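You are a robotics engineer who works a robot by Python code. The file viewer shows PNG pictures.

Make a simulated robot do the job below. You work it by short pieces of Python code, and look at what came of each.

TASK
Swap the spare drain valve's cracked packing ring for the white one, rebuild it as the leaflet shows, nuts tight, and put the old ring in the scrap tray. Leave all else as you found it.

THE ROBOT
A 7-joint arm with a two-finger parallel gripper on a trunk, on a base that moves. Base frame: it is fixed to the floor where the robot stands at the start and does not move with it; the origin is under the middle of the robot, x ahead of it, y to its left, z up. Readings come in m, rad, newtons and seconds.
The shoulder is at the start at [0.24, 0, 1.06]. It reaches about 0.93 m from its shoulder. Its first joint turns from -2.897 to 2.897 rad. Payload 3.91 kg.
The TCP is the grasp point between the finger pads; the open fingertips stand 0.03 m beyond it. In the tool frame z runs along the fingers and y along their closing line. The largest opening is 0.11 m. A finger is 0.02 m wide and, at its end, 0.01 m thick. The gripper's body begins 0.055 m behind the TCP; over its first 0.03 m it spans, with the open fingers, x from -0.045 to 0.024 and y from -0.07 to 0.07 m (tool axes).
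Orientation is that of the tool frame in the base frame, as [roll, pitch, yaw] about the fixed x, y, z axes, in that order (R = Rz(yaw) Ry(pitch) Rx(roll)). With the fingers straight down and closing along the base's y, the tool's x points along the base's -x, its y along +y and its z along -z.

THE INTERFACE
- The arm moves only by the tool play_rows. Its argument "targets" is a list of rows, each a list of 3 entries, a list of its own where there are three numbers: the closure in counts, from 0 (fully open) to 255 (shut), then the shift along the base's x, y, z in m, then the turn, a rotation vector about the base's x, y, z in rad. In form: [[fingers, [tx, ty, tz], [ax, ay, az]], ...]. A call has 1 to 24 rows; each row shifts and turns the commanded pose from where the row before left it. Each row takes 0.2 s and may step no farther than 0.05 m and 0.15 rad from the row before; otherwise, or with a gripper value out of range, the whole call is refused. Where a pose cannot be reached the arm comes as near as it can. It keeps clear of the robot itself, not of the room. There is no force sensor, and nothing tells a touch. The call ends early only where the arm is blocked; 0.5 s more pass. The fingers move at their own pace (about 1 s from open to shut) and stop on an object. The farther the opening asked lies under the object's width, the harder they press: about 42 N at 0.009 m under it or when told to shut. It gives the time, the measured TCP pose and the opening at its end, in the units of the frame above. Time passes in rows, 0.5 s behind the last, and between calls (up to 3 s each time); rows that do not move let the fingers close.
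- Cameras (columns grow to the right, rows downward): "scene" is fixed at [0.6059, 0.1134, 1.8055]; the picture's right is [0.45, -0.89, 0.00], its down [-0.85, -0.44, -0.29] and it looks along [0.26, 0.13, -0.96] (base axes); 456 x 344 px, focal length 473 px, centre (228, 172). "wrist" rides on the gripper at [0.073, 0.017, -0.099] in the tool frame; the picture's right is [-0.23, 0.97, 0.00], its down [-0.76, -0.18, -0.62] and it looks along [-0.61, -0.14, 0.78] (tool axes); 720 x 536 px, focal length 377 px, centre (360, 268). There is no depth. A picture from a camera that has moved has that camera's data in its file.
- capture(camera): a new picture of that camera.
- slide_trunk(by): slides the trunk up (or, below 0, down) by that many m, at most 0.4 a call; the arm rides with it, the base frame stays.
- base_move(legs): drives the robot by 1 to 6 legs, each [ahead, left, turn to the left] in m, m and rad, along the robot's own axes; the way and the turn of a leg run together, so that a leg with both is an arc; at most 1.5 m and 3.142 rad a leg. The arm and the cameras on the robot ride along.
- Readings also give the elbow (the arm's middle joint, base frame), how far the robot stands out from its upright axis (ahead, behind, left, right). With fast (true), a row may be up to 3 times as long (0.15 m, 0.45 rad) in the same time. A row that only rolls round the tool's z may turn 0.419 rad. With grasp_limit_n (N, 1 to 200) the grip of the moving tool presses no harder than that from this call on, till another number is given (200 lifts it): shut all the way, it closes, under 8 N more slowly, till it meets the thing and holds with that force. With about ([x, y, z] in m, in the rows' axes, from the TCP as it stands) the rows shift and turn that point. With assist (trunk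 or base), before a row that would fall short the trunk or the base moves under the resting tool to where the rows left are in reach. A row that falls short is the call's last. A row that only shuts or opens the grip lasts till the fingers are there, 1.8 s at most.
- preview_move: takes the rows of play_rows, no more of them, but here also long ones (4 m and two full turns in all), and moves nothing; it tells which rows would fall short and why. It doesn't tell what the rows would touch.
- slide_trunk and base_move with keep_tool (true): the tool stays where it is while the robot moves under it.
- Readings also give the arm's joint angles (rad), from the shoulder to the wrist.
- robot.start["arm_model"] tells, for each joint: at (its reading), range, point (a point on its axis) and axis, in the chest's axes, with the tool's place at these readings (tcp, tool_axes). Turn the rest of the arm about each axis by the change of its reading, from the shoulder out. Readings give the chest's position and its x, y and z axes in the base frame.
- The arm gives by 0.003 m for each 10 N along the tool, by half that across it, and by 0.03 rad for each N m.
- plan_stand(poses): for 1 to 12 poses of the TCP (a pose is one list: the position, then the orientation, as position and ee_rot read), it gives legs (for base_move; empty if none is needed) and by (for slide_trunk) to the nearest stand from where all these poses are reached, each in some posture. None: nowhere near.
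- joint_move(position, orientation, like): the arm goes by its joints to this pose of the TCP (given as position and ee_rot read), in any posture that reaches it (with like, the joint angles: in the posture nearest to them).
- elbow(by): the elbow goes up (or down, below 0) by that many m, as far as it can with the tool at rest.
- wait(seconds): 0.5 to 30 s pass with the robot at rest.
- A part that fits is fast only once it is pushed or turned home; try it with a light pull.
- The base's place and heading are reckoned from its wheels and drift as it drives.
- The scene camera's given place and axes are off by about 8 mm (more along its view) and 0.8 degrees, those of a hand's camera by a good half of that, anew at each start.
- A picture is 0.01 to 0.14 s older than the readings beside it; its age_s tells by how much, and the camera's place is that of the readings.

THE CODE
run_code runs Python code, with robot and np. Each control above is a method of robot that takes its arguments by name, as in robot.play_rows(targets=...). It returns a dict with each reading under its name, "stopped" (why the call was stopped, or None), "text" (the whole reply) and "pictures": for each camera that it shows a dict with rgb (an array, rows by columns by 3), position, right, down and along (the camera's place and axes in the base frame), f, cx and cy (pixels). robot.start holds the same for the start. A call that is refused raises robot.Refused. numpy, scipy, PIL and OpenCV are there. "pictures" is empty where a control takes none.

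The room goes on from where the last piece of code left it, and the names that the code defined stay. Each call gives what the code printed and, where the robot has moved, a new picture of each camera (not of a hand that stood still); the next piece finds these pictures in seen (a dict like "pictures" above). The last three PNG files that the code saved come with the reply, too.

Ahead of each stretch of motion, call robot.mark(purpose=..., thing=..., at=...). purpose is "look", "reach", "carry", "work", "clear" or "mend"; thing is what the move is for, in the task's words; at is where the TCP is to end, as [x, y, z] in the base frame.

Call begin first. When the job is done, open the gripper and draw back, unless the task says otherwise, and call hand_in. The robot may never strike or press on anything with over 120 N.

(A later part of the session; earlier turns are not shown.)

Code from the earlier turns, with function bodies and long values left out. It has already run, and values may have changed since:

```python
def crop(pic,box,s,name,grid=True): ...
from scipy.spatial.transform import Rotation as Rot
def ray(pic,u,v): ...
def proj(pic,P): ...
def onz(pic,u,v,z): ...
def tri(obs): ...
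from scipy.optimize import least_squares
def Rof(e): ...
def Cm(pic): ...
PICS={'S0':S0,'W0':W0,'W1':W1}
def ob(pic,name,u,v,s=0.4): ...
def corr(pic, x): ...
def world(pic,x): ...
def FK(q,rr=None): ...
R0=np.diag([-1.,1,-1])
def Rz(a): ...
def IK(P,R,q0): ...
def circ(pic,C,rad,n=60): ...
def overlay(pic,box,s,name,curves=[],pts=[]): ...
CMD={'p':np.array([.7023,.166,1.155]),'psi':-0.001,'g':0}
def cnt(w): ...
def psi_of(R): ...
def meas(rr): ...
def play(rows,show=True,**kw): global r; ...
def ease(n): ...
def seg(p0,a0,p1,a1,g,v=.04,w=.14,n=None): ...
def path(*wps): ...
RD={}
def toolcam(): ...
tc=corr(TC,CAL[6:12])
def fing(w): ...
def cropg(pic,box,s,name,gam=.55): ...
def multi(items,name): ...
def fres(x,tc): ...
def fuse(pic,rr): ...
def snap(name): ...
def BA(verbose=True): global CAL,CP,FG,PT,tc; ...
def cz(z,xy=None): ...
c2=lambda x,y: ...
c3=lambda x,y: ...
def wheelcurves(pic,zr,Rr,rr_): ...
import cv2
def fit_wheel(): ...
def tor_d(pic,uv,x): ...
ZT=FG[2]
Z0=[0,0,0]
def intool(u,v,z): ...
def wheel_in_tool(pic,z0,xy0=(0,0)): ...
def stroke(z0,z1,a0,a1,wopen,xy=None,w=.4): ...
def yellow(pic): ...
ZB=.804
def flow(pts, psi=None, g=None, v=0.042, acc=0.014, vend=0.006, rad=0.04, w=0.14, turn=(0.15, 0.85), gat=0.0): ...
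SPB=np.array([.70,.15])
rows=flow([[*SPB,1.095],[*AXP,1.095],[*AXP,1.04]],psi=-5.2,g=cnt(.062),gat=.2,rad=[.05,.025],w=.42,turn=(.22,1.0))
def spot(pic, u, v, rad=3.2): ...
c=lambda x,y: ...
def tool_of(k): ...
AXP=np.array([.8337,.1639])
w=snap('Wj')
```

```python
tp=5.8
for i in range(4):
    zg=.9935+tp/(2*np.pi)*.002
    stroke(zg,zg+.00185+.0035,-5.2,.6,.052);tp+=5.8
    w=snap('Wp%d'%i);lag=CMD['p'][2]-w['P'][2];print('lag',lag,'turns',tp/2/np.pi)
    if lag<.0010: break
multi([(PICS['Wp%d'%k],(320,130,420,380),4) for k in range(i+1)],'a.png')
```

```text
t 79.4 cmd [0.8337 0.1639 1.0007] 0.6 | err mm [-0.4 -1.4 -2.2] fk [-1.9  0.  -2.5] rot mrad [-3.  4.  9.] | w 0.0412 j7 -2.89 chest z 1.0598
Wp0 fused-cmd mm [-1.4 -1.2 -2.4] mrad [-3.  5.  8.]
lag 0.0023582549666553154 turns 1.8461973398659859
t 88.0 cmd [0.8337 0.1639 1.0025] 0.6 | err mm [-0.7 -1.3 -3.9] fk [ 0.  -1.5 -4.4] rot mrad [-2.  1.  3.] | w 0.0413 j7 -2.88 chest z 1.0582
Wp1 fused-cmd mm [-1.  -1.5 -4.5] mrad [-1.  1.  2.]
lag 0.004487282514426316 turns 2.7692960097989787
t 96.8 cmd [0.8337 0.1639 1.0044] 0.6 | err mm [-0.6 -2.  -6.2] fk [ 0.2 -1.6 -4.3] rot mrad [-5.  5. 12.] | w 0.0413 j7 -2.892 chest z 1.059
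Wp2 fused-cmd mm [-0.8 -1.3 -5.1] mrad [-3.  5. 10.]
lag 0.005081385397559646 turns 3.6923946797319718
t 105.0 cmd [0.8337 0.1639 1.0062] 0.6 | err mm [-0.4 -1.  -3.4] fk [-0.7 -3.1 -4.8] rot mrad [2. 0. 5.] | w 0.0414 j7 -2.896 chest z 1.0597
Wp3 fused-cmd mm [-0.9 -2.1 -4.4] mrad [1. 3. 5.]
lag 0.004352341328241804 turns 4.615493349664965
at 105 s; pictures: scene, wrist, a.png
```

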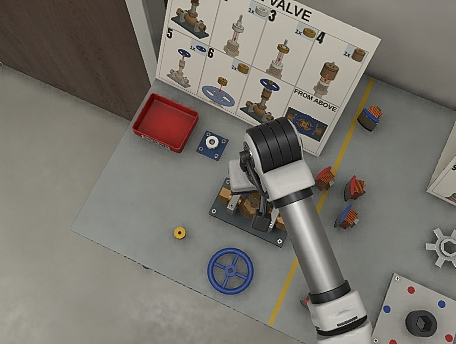

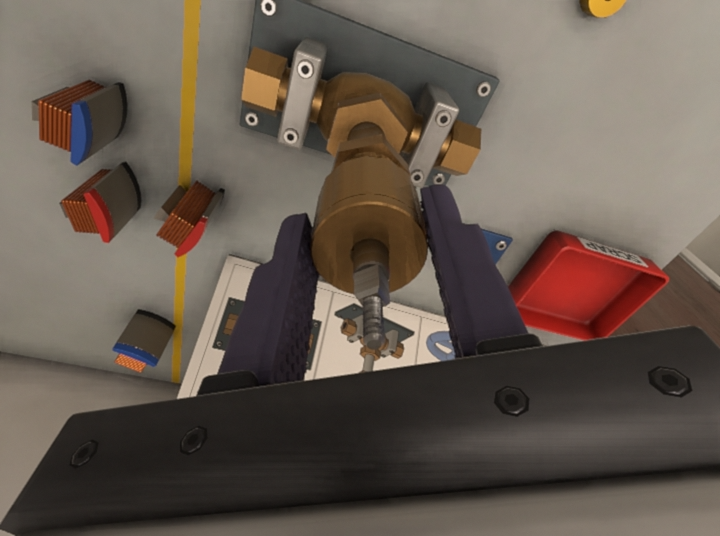

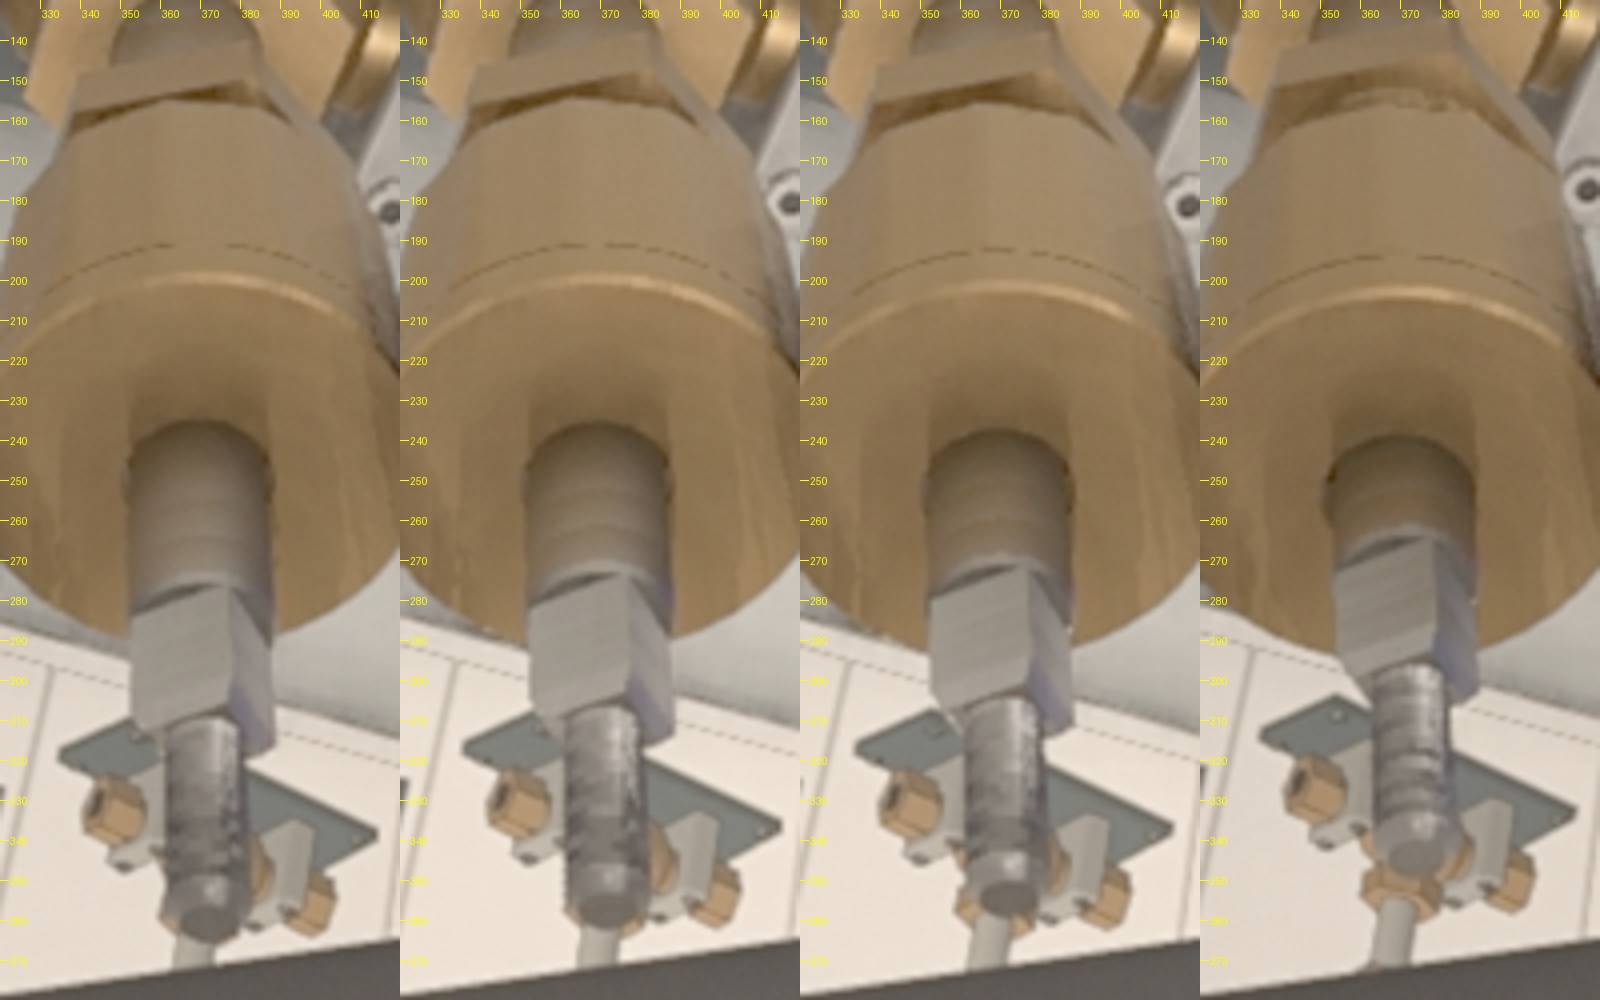

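```python
def locate(k,tip=None,names=('vFR','vFL','vBR','vBL','clamp','clampBR','clampFL','clampBL'),show=False):
    q=corr(PICS[k],CAL[6:12]);O=[]
    for n in names:
        u=proj(q,PT[n])
        if 6<u[0]<714 and 6<u[1]<330:
            s_=np.array(spot(q,*u,rad=4.0));g=q['rgb'].astype(float).mean(2);yy,xx=np.mgrid[:536,:720]+.5;d=np.hypot(xx-s_[0],yy-s_[1])
            if np.hypot(*(s_-u))<3.5 and g[(d>3.5)&(d<6)].mean()-g[d<1.5].mean()>55: O.append((PT[n],s_))
    if tip is not None: O.append((PT['tip'],np.array(tip)))
    def cam(x):
        R=Rot.from_rotvec(x[3:]).as_matrix()@q['R'];c_=dict(tc);c_['position']=q['P']+x[:3]+R@tc['position'];c_['right'],c_['down'],c_['along']=(R@Cm(tc)).T;c_['R']=R;c_['P']=q['P']+x[:3];c_['rgb']=q['rgb'];return c_
    s=least_squares(lambda x:np.r_[np.concatenate([np.zeros(0)]+[proj(cam(x),P)-u for P,u in O])/.35,x/[.0006,.0006,.0006,.0015,.0015,.0015]],np.zeros(6),x_scale=.001,loss='soft_l1',f_scale=2)
    c_=cam(s.x);print(k,len(O),'P',c_['P'],'-cmd',np.round((c_['P']-RD[k][0]['p'])*1000,1),'mrad',np.round(Rot.from_matrix(c_['R']@(Rz(RD[k][0]['psi'])@R0).T).as_rotvec()*1000))
    return c_
for k,tip,ve in(('Wi',(372.2,368.5),196),('Wj',(372.2,363),196),('Wp0',(372.2,360.3),199.3),('Wp1',(371.8,357),199.7),('Wp2',(372.2,354.5),201.2),('Wp3',(371.3,344.3),202.7)):
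    c_=locate(k,tip);a=np.arctan2(c_['position'][1]-AXP[1],c_['position'][0]-AXP[0]);e=AXP+.0195*np.array([np.cos(a),np.sin(a)])
    zs=np.linspace(.97,1.0,301);print('   nut top',zs[np.argmin([abs(proj(c_,[*e,z])[1]-ve) for z in zs])])
```

```text
Wi 6 P [0.8331 0.1627 0.9949] -cmd [-0.6 -1.2  1.4] mrad [-2.  3.  5.]
   nut top 0.9813
Wj 8 P [0.8328 0.1631 0.9965] -cmd [-0.9 -0.8 -0.5] mrad [-1.  4.  8.]
   nut top 0.9832
Wp0 8 P [0.8321 0.1626 0.9979] -cmd [-1.6 -1.3 -2.8] mrad [-4.  6.  7.]
   nut top 0.9853
Wp1 8 P [0.8326 0.163  0.9986] -cmd [-1.1 -0.9 -4. ] mrad [-2.  3.  0.]
   nut top 0.9873
Wp2 8 P [0.8326 0.1629 0.9993] -cmd [-1.1 -1.  -5.1] mrad [-3.  6. 10.]
   nut top 0.989
Wp3 9 P [0.8329 0.1631 1.0025] -cmd [-0.8 -0.8 -3.7] mrad [-1.  2.  4.]
   nut top 0.9939
at 105 s; pictures: none, as the robot has not moved
```

```python
CMD['p']=c_['P'].copy();CMD['psi']+=.004
SPC=np.array([.79,.345])
robot.mark(purpose="carry",thing="packing nut",at=[*SPC,ZB+.047])
play(path(dict(p=[.8333,.1634,1.06],v=.012)))
w=snap('Wk');c_=locate('Wk')
crop(w,(290,70,450,310),5,'a.png')
```

```text
t 106.7 cmd [0.8333 0.1634 1.06  ] 0.604 | err mm [ 1.3 -2.   1. ] fk [ 0.6 -2.4 -0.3] rot mrad [ 1.  1. -4.] | w 0.0414 j7 -2.906 chest z 1.0597
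Wk fused-cmd mm [ 0.9 -1.7  0.4] mrad [ 2.  2. -5.]
Wk 7 P [0.8338 0.162  1.0604] -cmd [ 0.5 -1.4  0.4] mrad [ 2.  2. -5.]
at 107 s; pictures: scene, wrist, a.png
```

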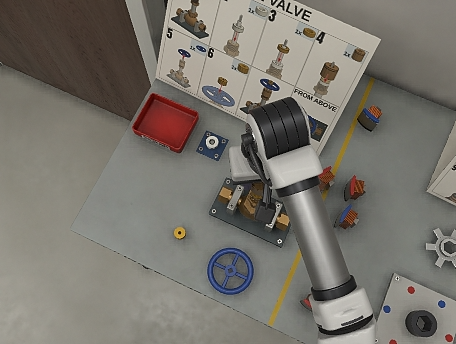

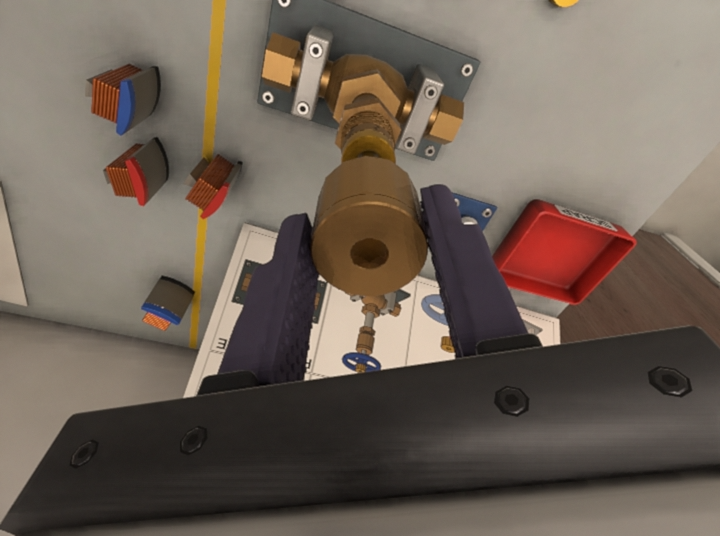

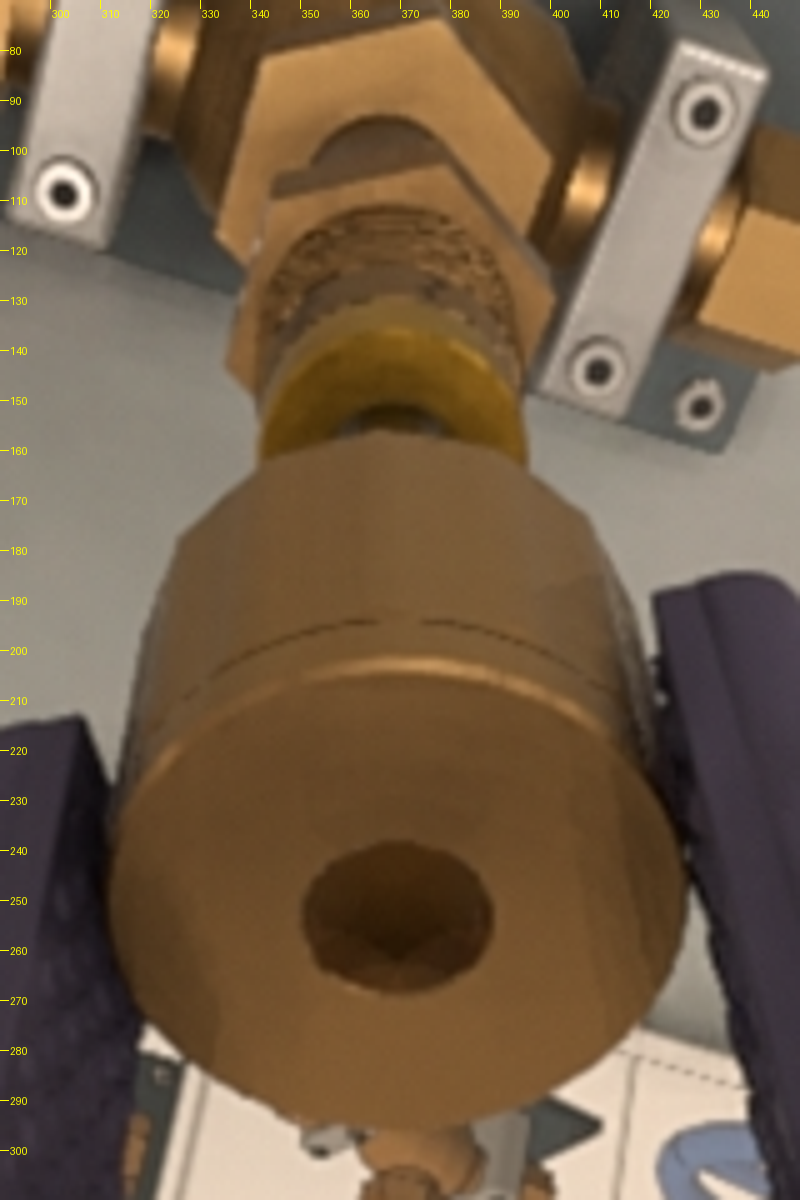

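```python
h=intool(370,253.3,.0086);print('hole',h)
for R_ in(.0205,.021):
    zs=np.linspace(.03,.06,301);print(R_,zs[np.argmin([abs(circ(tc,[h[0],h[1],z],R_,200)[:,1].min()-156.3) for z in zs])])
q=dict(tc);q['rgb']=w['rgb']
overlay(q,(290,140,450,310),6,'a.png',[circ(tc,h,.0203),circ(tc,h,.0065),circ(tc,[h[0],h[1],.047],.021)])
```

```text
hole [-0.0016  0.0001  0.0086]
0.0205 0.0445
0.021 0.0433
at 107 s; pictures: a.png
```

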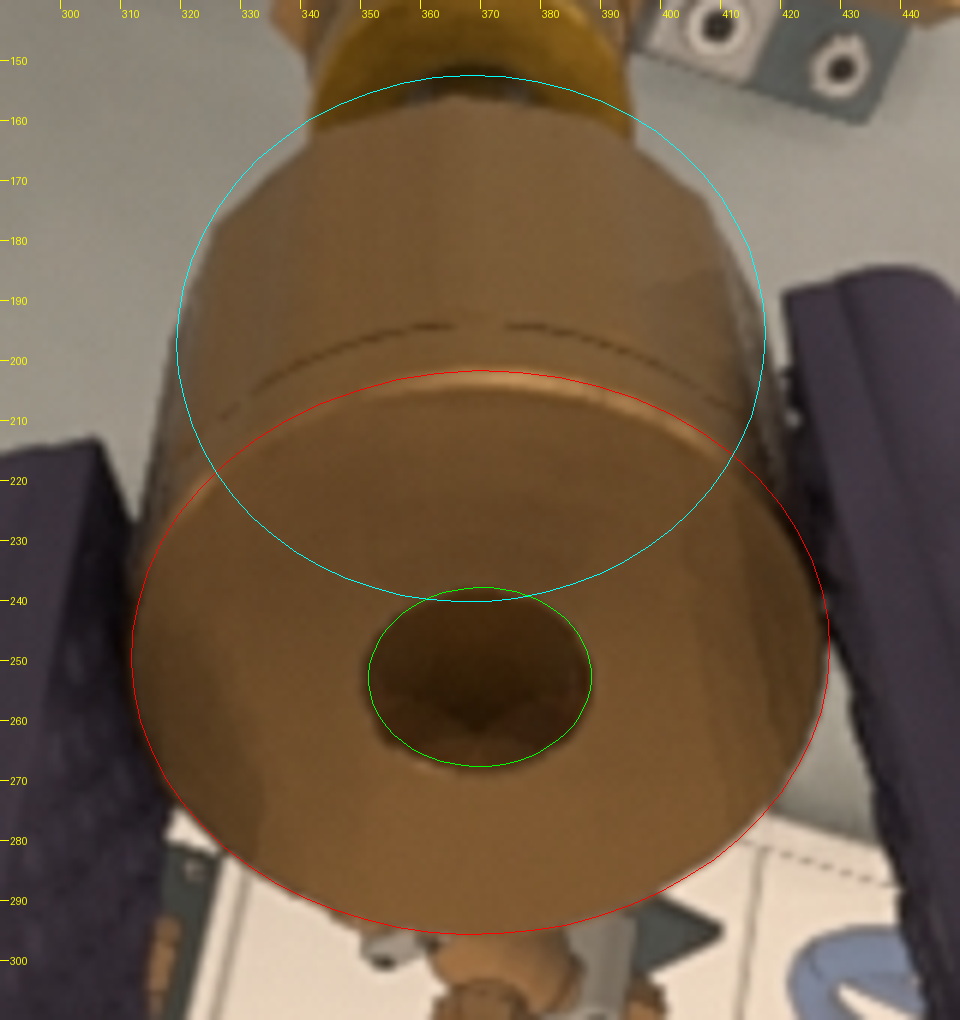

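```python
ZB=.8035
rows=flow([[.8333,.1634,1.115],[*SPC,1.105],[*SPC,ZB+.0432]],rad=[.018,.05],vend=.004);print(len(rows))
play(rows)
w=snap('Wl')
multi([(PICS[k],(300,140,440,310),5) for k in('Wk','Wl')],'a.png')
```

```text
15
t 110.2 cmd [0.79   0.345  0.8467] 0.604 | err mm [ 0.5 -0.5  1.7] fk [-0.  -1.7  0.6] rot mrad [ 1.  1. -4.] | w 0.0414 j7 -2.398 chest z 1.06
Wl fused-cmd mm [ 0.2 -0.5  0.8] mrad [ 1.  2. -5.]
at 110 s; pictures: scene, wrist, a.png
```

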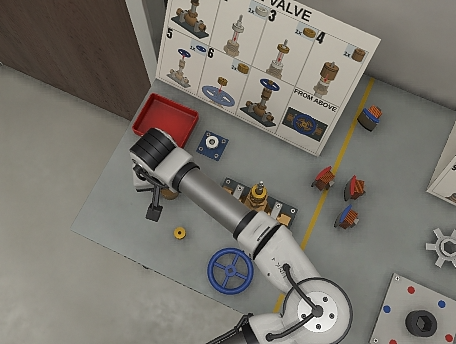

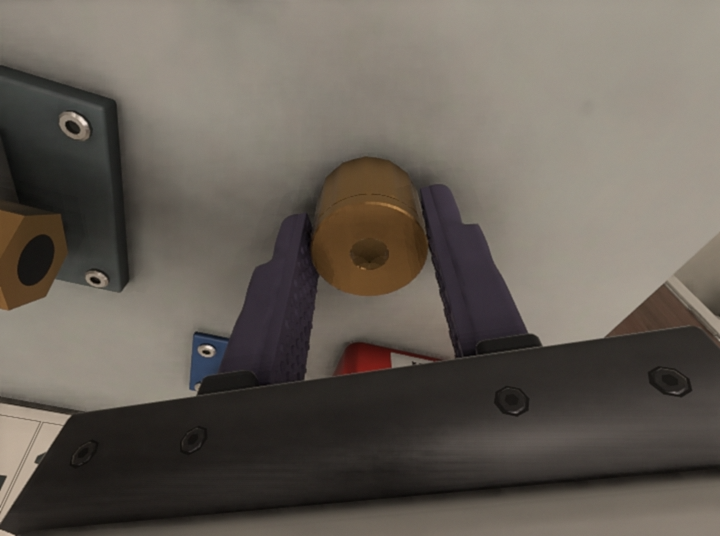

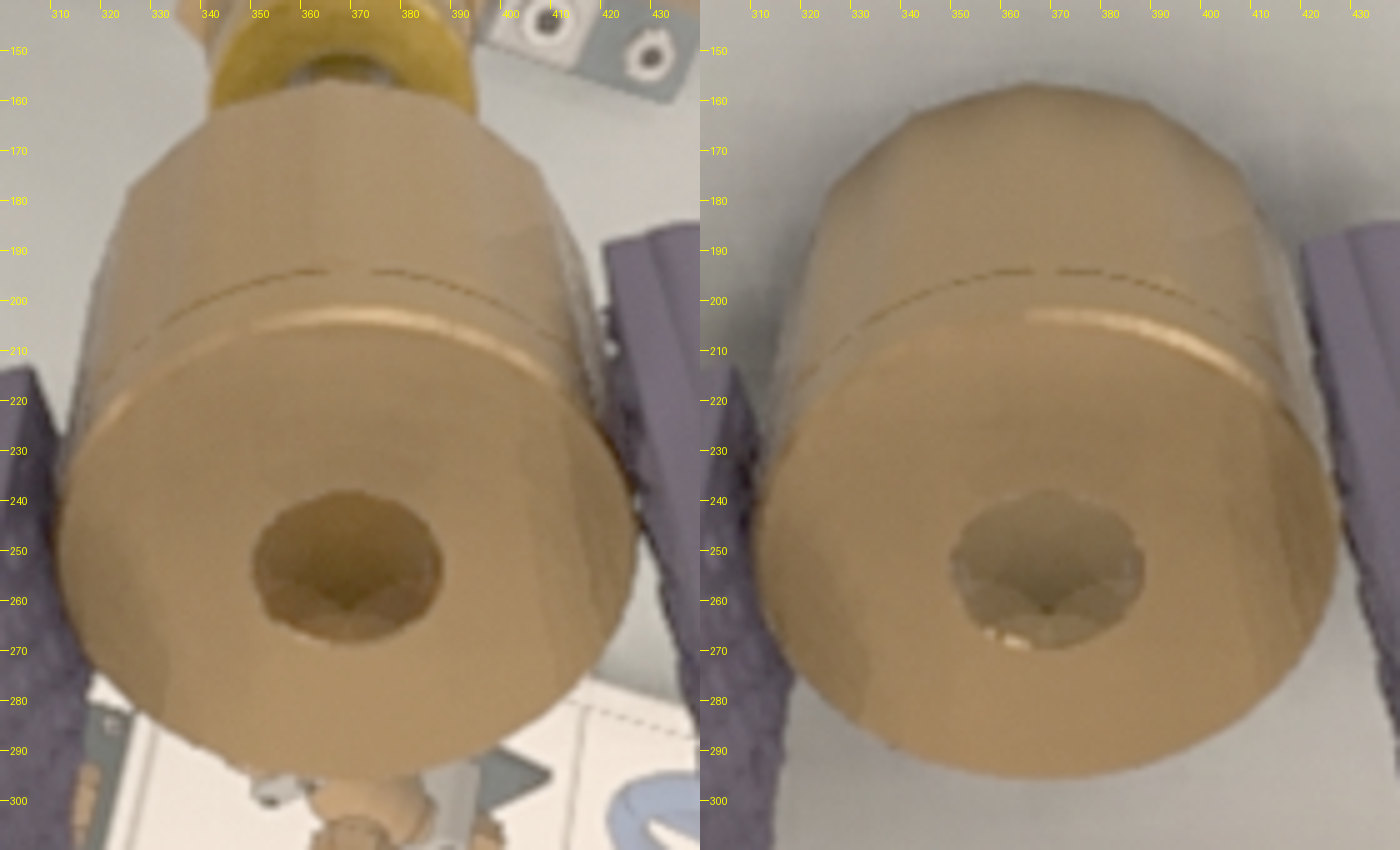

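```python
PN_SET=dict(p=w['P'].copy(),psi=CMD['psi'])
robot.mark(purpose="clear",thing="packing nut",at=[*SPC,.90])
play([[cnt(.056),Z0,Z0]],show=False)
robot.mark(purpose="reach",thing="gland",at=[*AXP,1.02])
rows=flow([[*SPC,1.095],[*AXP,1.095],[*AXP,1.02]],psi=.1,g=cnt(.044),gat=.3,rad=[.05,.025]);print(len(rows))
play(rows)
w=snap('Wm');c_=locate('Wm')
overlay(c_,(310,120,430,310),7,'a.png',[circ(c_,cz(.976),.0135),circ(c_,cz(.968),.0135),circ(c_,cz(.960),.0135)],[proj(c_,PT['tip'])])
```

```text
15
t 114.2 cmd [0.8337 0.1639 1.02  ] 0.1 | err mm [-0.2 -1.5  2.8] fk [-0.4 -1.8  1.8] rot mrad [-1. -0. -2.] | w 0.0445 j7 -2.424 chest z 1.0599
Wm fused-cmd mm [-0.1 -1.7  1.7] mrad [-0. -0. -2.]
Wm 8 P [0.8338 0.1625 1.0213] -cmd [ 0.1 -1.4  1.3] mrad [-0. -0. -2.]
at 114 s; pictures: scene, wrist, a.png
```

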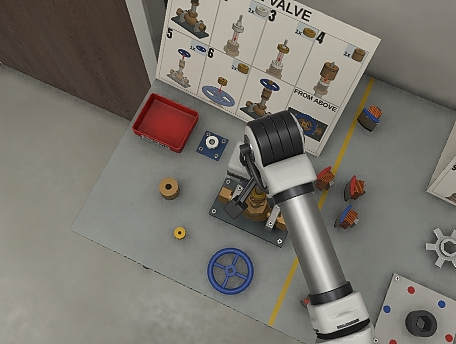

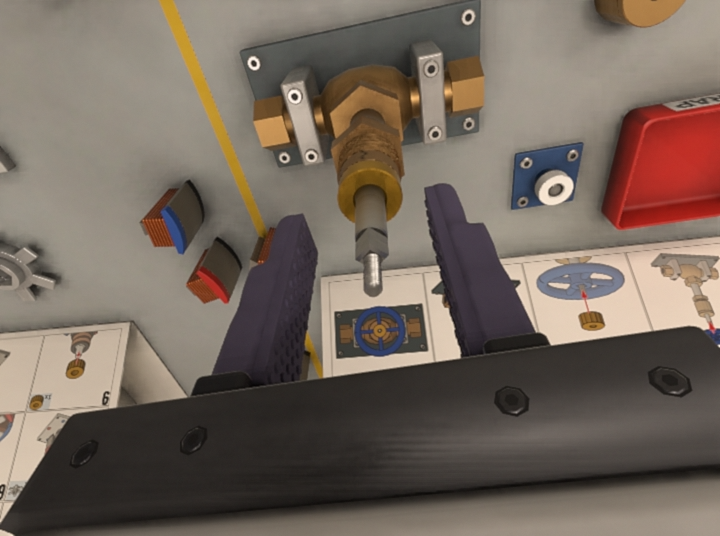

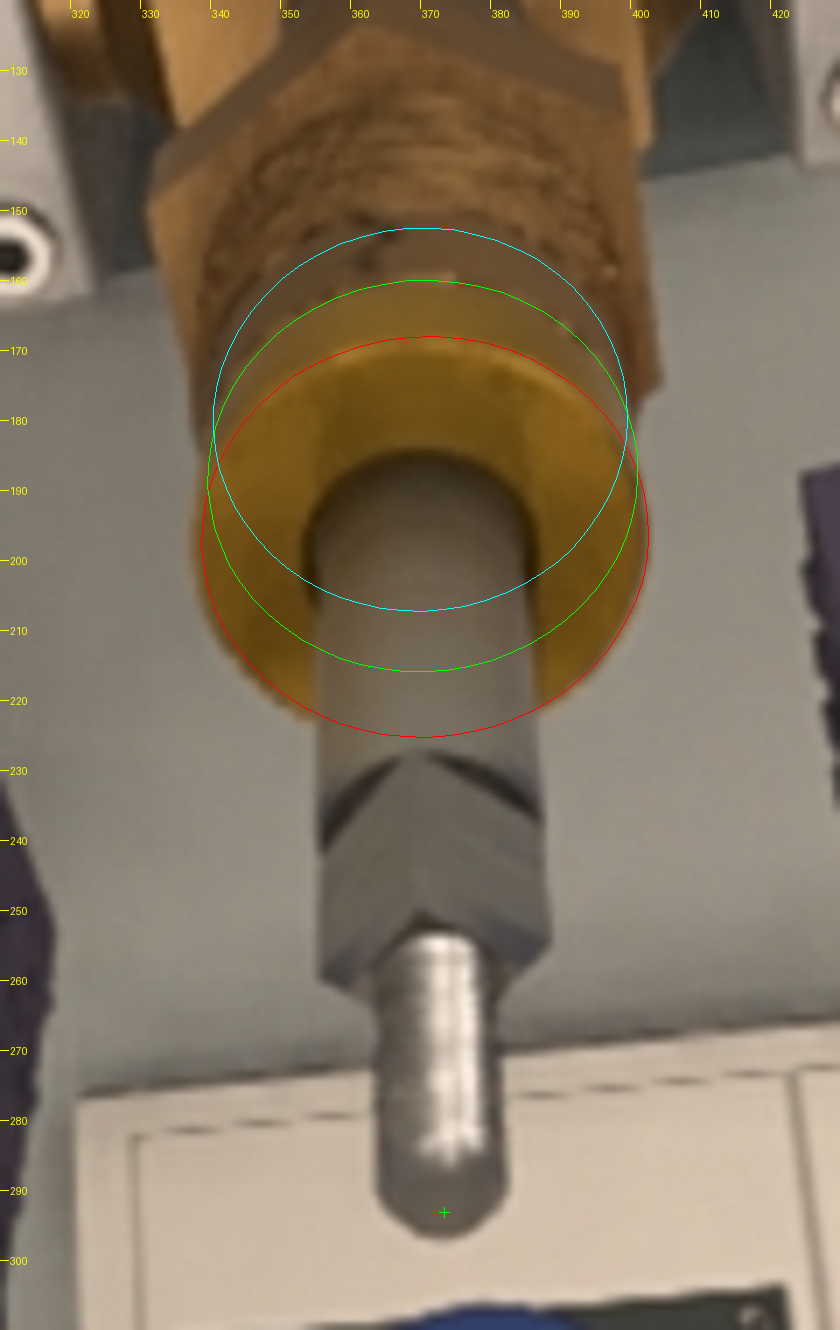

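```python
CMD['p']=c_['P'].copy();AXP=np.array([.8337,.1636])
robot.mark(purpose="reach",thing="gland",at=[*AXP,.996])
play(path(dict(p=[*AXP,.996],v=.012))+[[255,Z0,Z0]],grasp_limit_n=20)
w=snap('Wo');c_=locate('Wo')
def fingers(wd): return [proj(tc,[[.01,s*wd/2,-.02],[.01,s*wd/2,ZT],[-.01,s*wd/2,ZT]]) for s in(1,-1)]
overlay(c_,(300,150,440,290),8,'a.png',[circ(c_,cz(.976),.0137),circ(c_,cz(.968),.0137),circ(c_,cz(.959),.0137)])
```

```text
t 117.0 cmd [0.8337 0.1636 0.996 ] 0.1 | err mm [ 1.4 -1.  -0.2] fk [-0.6  0.3  0.3] rot mrad [-3. -1. -3.] | w 0.0265 j7 -2.409 chest z 1.0598
Wo fused-cmd mm [ 0.2 -0.5  0.2] mrad [-3. -2. -2.]
Wo 8 P [0.8338 0.1641 0.9958] -cmd [ 0.1  0.5 -0.2] mrad [-2. -2. -2.]
at 117 s; pictures: scene, wrist, a.png
```

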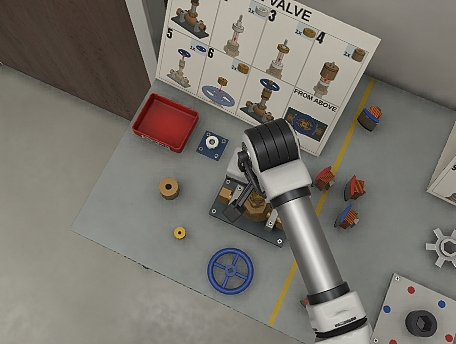

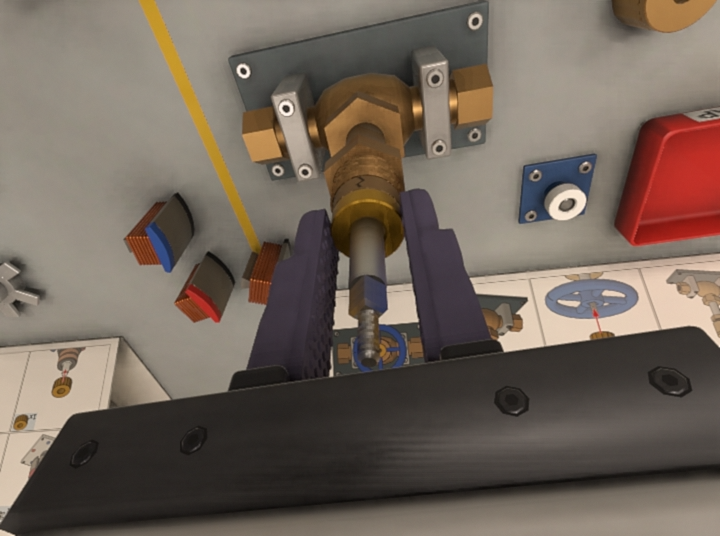

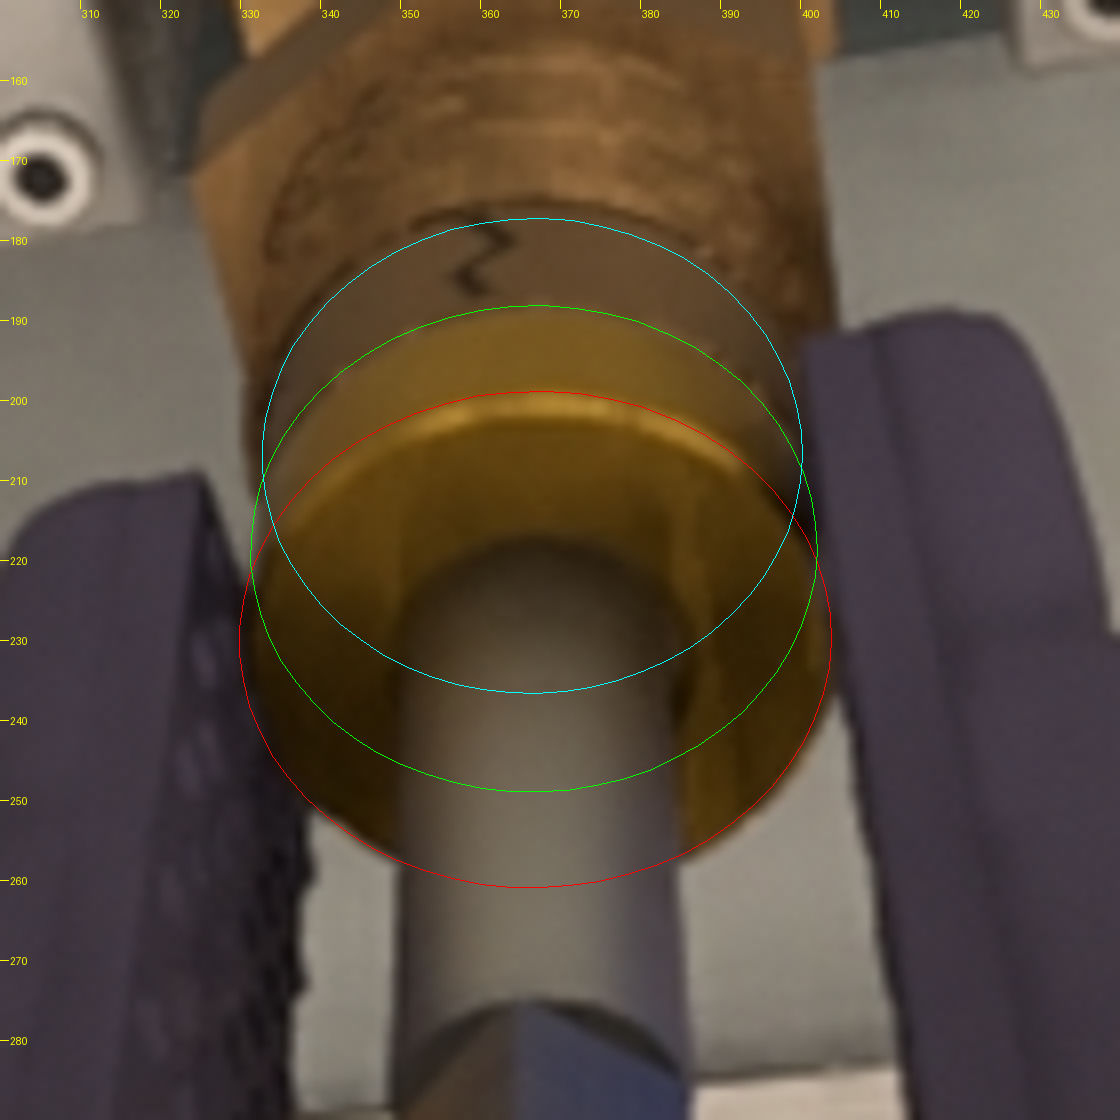

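```python
SPD=np.array([.715,.365])
robot.mark(purpose="carry",thing="gland",at=[*SPD,ZB+.028])
play(path(dict(p=[*AXP,1.045],v=.011)))
w=snap('Wq');c_=locate('Wq')
crop(w,(300,110,440,290),6,'a.png')
```

```text
t 118.7 cmd [0.8337 0.1636 1.045 ] 0.1 | err mm [0.6 0.6 0.2] fk [-0.   0.4  0.2] rot mrad [-1. -1. -3.] | w 0.0265 j7 -2.428 chest z 1.0598
Wq fused-cmd mm [0.  0.8 0.1] mrad [-1. -2. -2.]
Wq 8 P [0.8339 0.1645 1.0449] -cmd [ 0.2  0.9 -0.1] mrad [-1. -2. -2.]
at 119 s; pictures: scene, wrist, a.png
```

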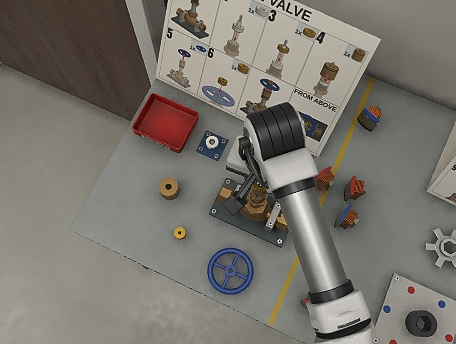

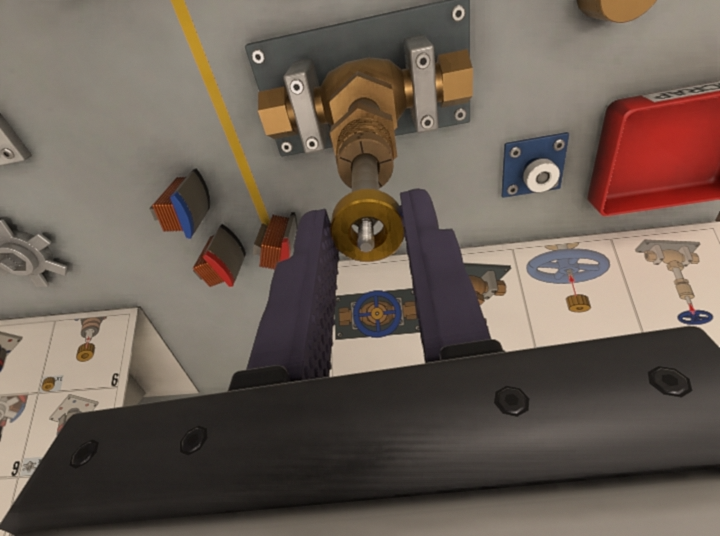

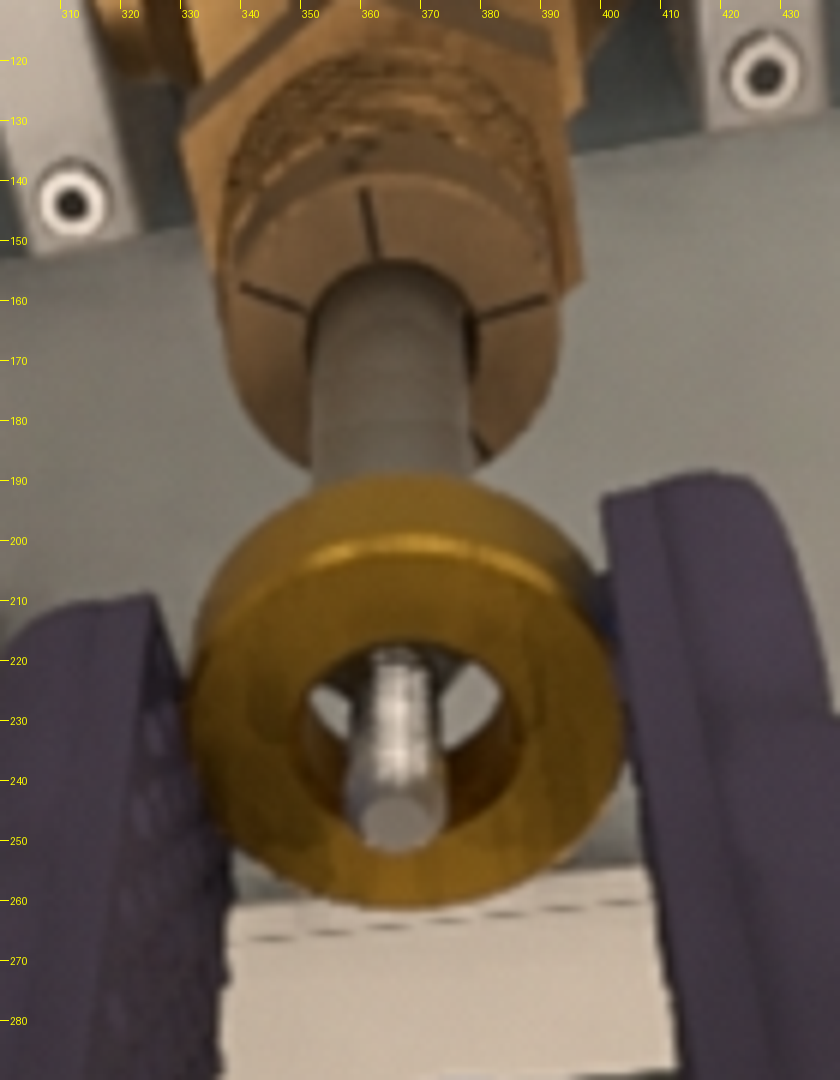

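```python
rows=flow([[*AXP,1.095],[*SPD,1.085],[*SPD,ZB+.0268]],rad=[.018,.05],vend=.004);print(len(rows))
play(rows)
w=snap('Wr')
multi([(PICS[k],(310,170,430,280),6) for k in('Wq','Wr')],'a.png')
```

```text
16
t 122.3 cmd [0.715  0.365  0.8303] 0.1 | err mm [0.7 1.4 0.2] fk [0.7 0.6 0.7] rot mrad [-1. -1. -3.] | w 0.0265 j7 -1.663 chest z 1.0597
Wr fused-cmd mm [0.3 0.8 0.2] mrad [-1. -1. -3.]
at 122 s; pictures: scene, wrist, a.png
```

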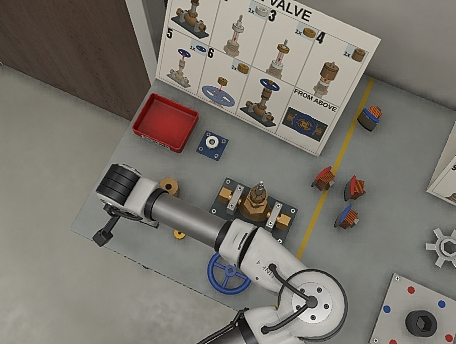

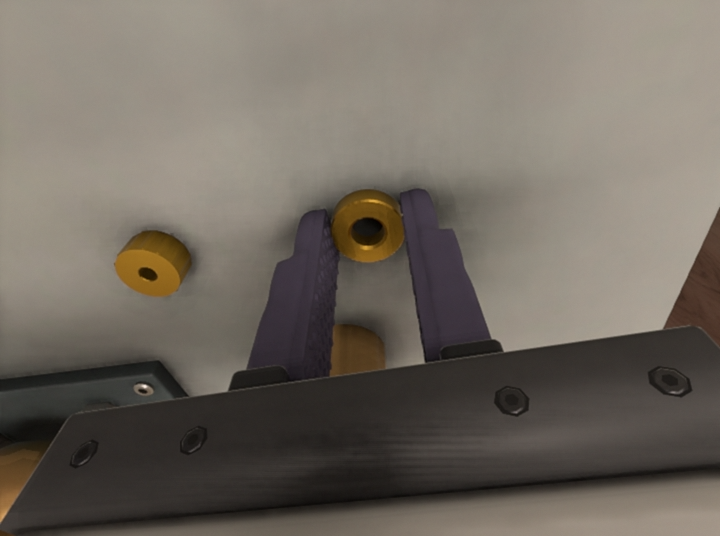

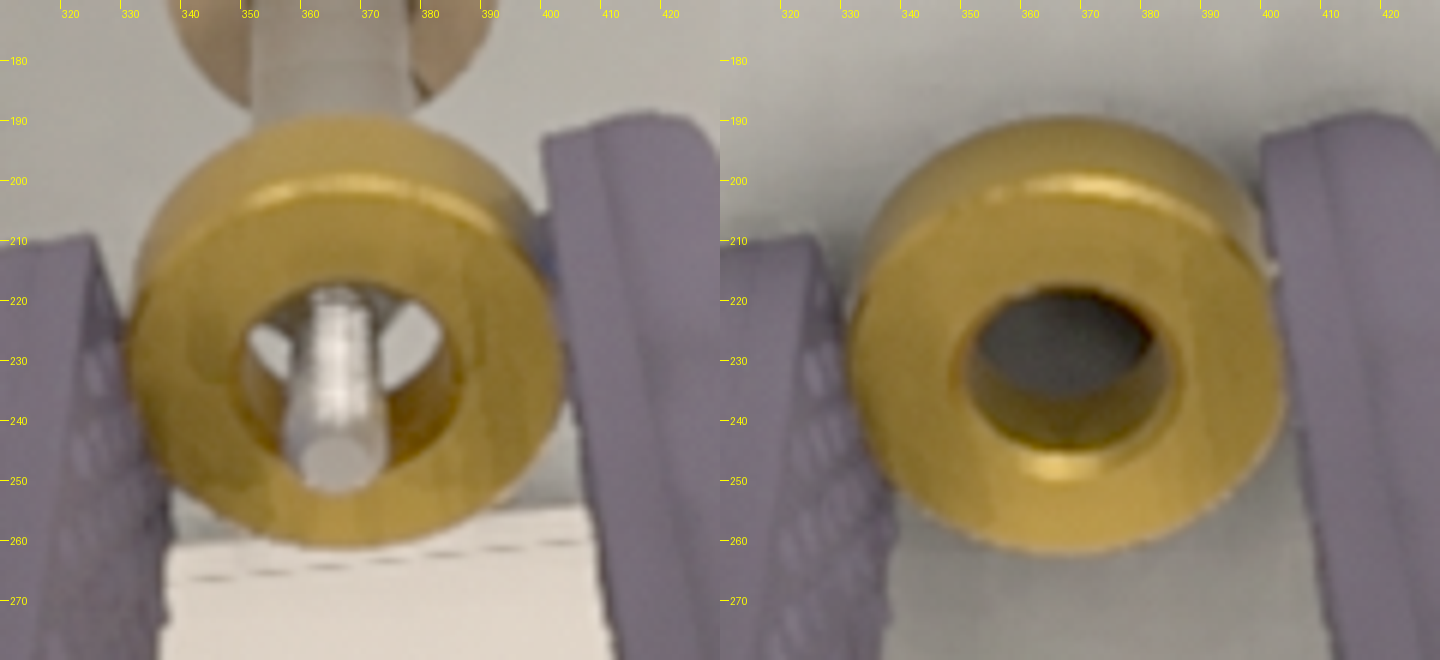

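```python
GL_SET=dict(p=w['P'].copy(),psi=CMD['psi'])
robot.mark(purpose="clear",thing="gland",at=[*SPD,.88])
play([[cnt(.042),Z0,Z0]],show=False)
robot.mark(purpose="reach",thing="cracked packing ring",at=[*AXP,.9875])
rows=flow([[*SPD,1.095],[*AXP,1.095],[*AXP,.9875]],rad=[.05,.025],vend=.005);print(len(rows))
play(rows)
w=snap('Ws');c_=locate('Ws')
overlay(c_,(290,150,450,400),5,'a.png',[circ(c_,cz(.968),.0135),circ(c_,cz(.958),.0135)]+fingers(.042))
```

```text
17
t 127.0 cmd [0.8337 0.1636 0.9875] 0.1 | err mm [ 2.7  0.5 -0.6] fk [ 2.8  2.1 -0.4] rot mrad [-1. -3. -3.] | w 0.0414 j7 -2.384 chest z 1.0605
Ws fused-cmd mm [ 2.4  0.9 -0.5] mrad [-1. -2. -3.]
Ws 8 P [0.8349 0.165  0.9869] -cmd [ 1.2  1.4 -0.6] mrad [-1. -1. -3.]
at 127 s; pictures: scene, wrist, a.png
```

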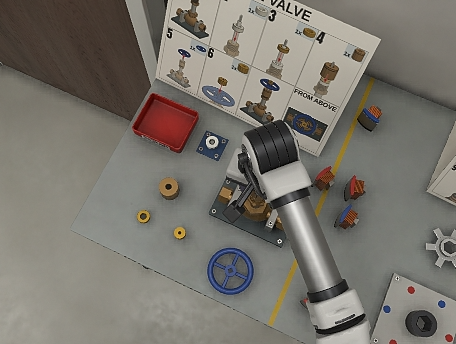

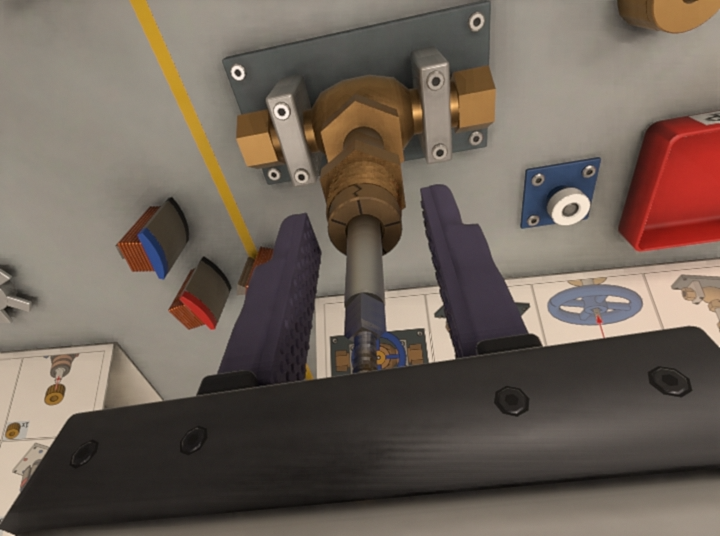

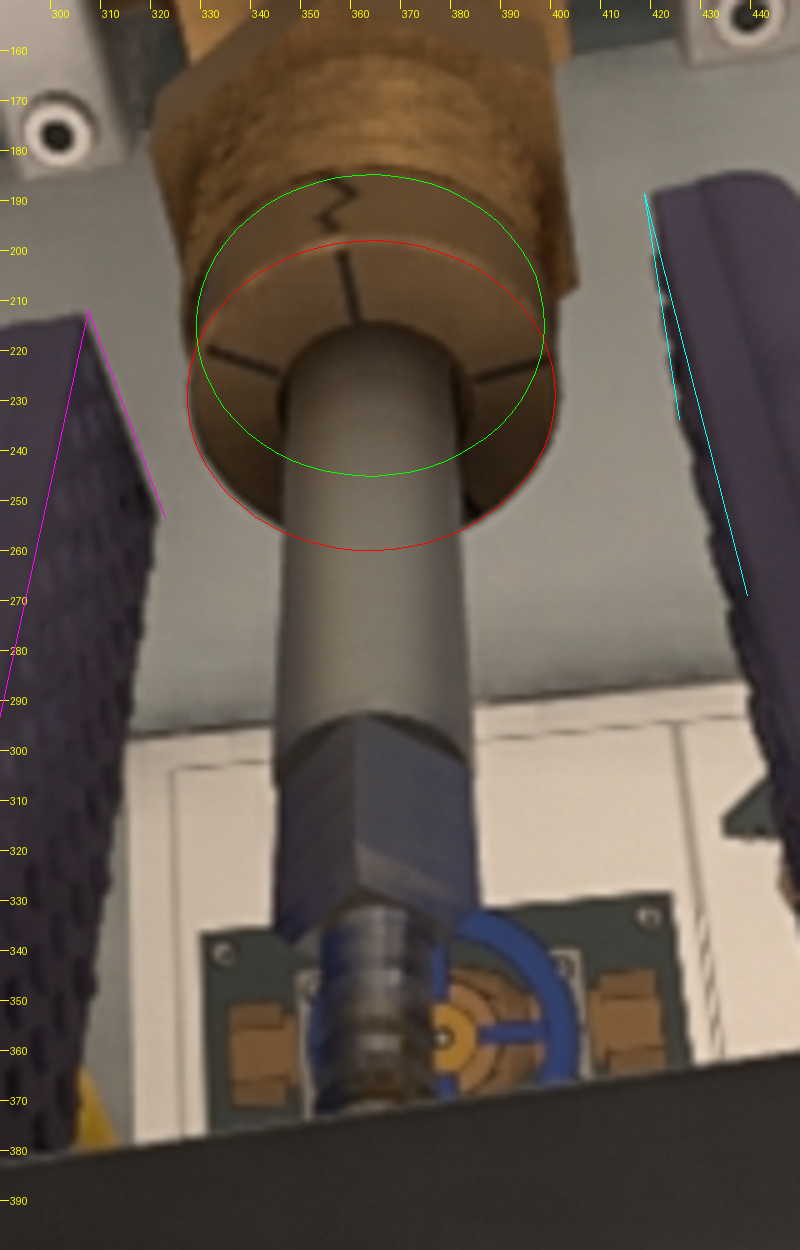

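```python
CMD['p']=c_['P'].copy()
play(path(dict(p=[*AXP,.9873]))+[[255,Z0,Z0]],grasp_limit_n=15)
w=snap('Wt');c_=locate('Wt')
robot.mark(purpose="carry",thing="cracked packing ring",at=[.915,.425,.84])
play(flow([[*AXP,1.10]],v=.016,acc=.004,vend=.012))
w=snap('Wu');c_=locate('Wu')
crop(PICS['Ws'],(510,145,615,240),10,'a.png')
crop(PICS['Wk'],(480,185,650,315),7,'b.png')
crop(PICS['Wj'],(500,220,690,350),6,'c.png')
```

```text
t 128.8 cmd [0.8337 0.1636 0.9873] 0.1 | err mm [0.3 0.4 0.7] fk [1.4 0.6 0.2] rot mrad [-1. -3. -3.] | w 0.0269 j7 -2.386 chest z 1.0605
Wt fused-cmd mm [ 0.6 -0.1  0. ] mrad [-2. -1. -3.]
Wt 8 P [0.8334 0.1636 0.9871] -cmd [-0.3 -0.  -0.2] mrad [-1. -1. -3.]
t 131.0 cmd [0.8337 0.1636 1.1   ] 0.1 | err mm [-0.7 -1.   0.6] fk [-1.8 -1.7  1.3] rot mrad [ 1. -2. -0.] | w 0.0269 j7 -2.429 chest z 1.0604
Wu fused-cmd mm [-1.7 -1.   0.4] mrad [-0. -1. -2.]
Wu 8 P [0.8318 0.1627 1.1004] -cmd [-1.9 -0.9  0.4] mrad [-0. -1. -2.]
at 131 s; pictures: scene, wrist, a.png, b.png, c.png
```

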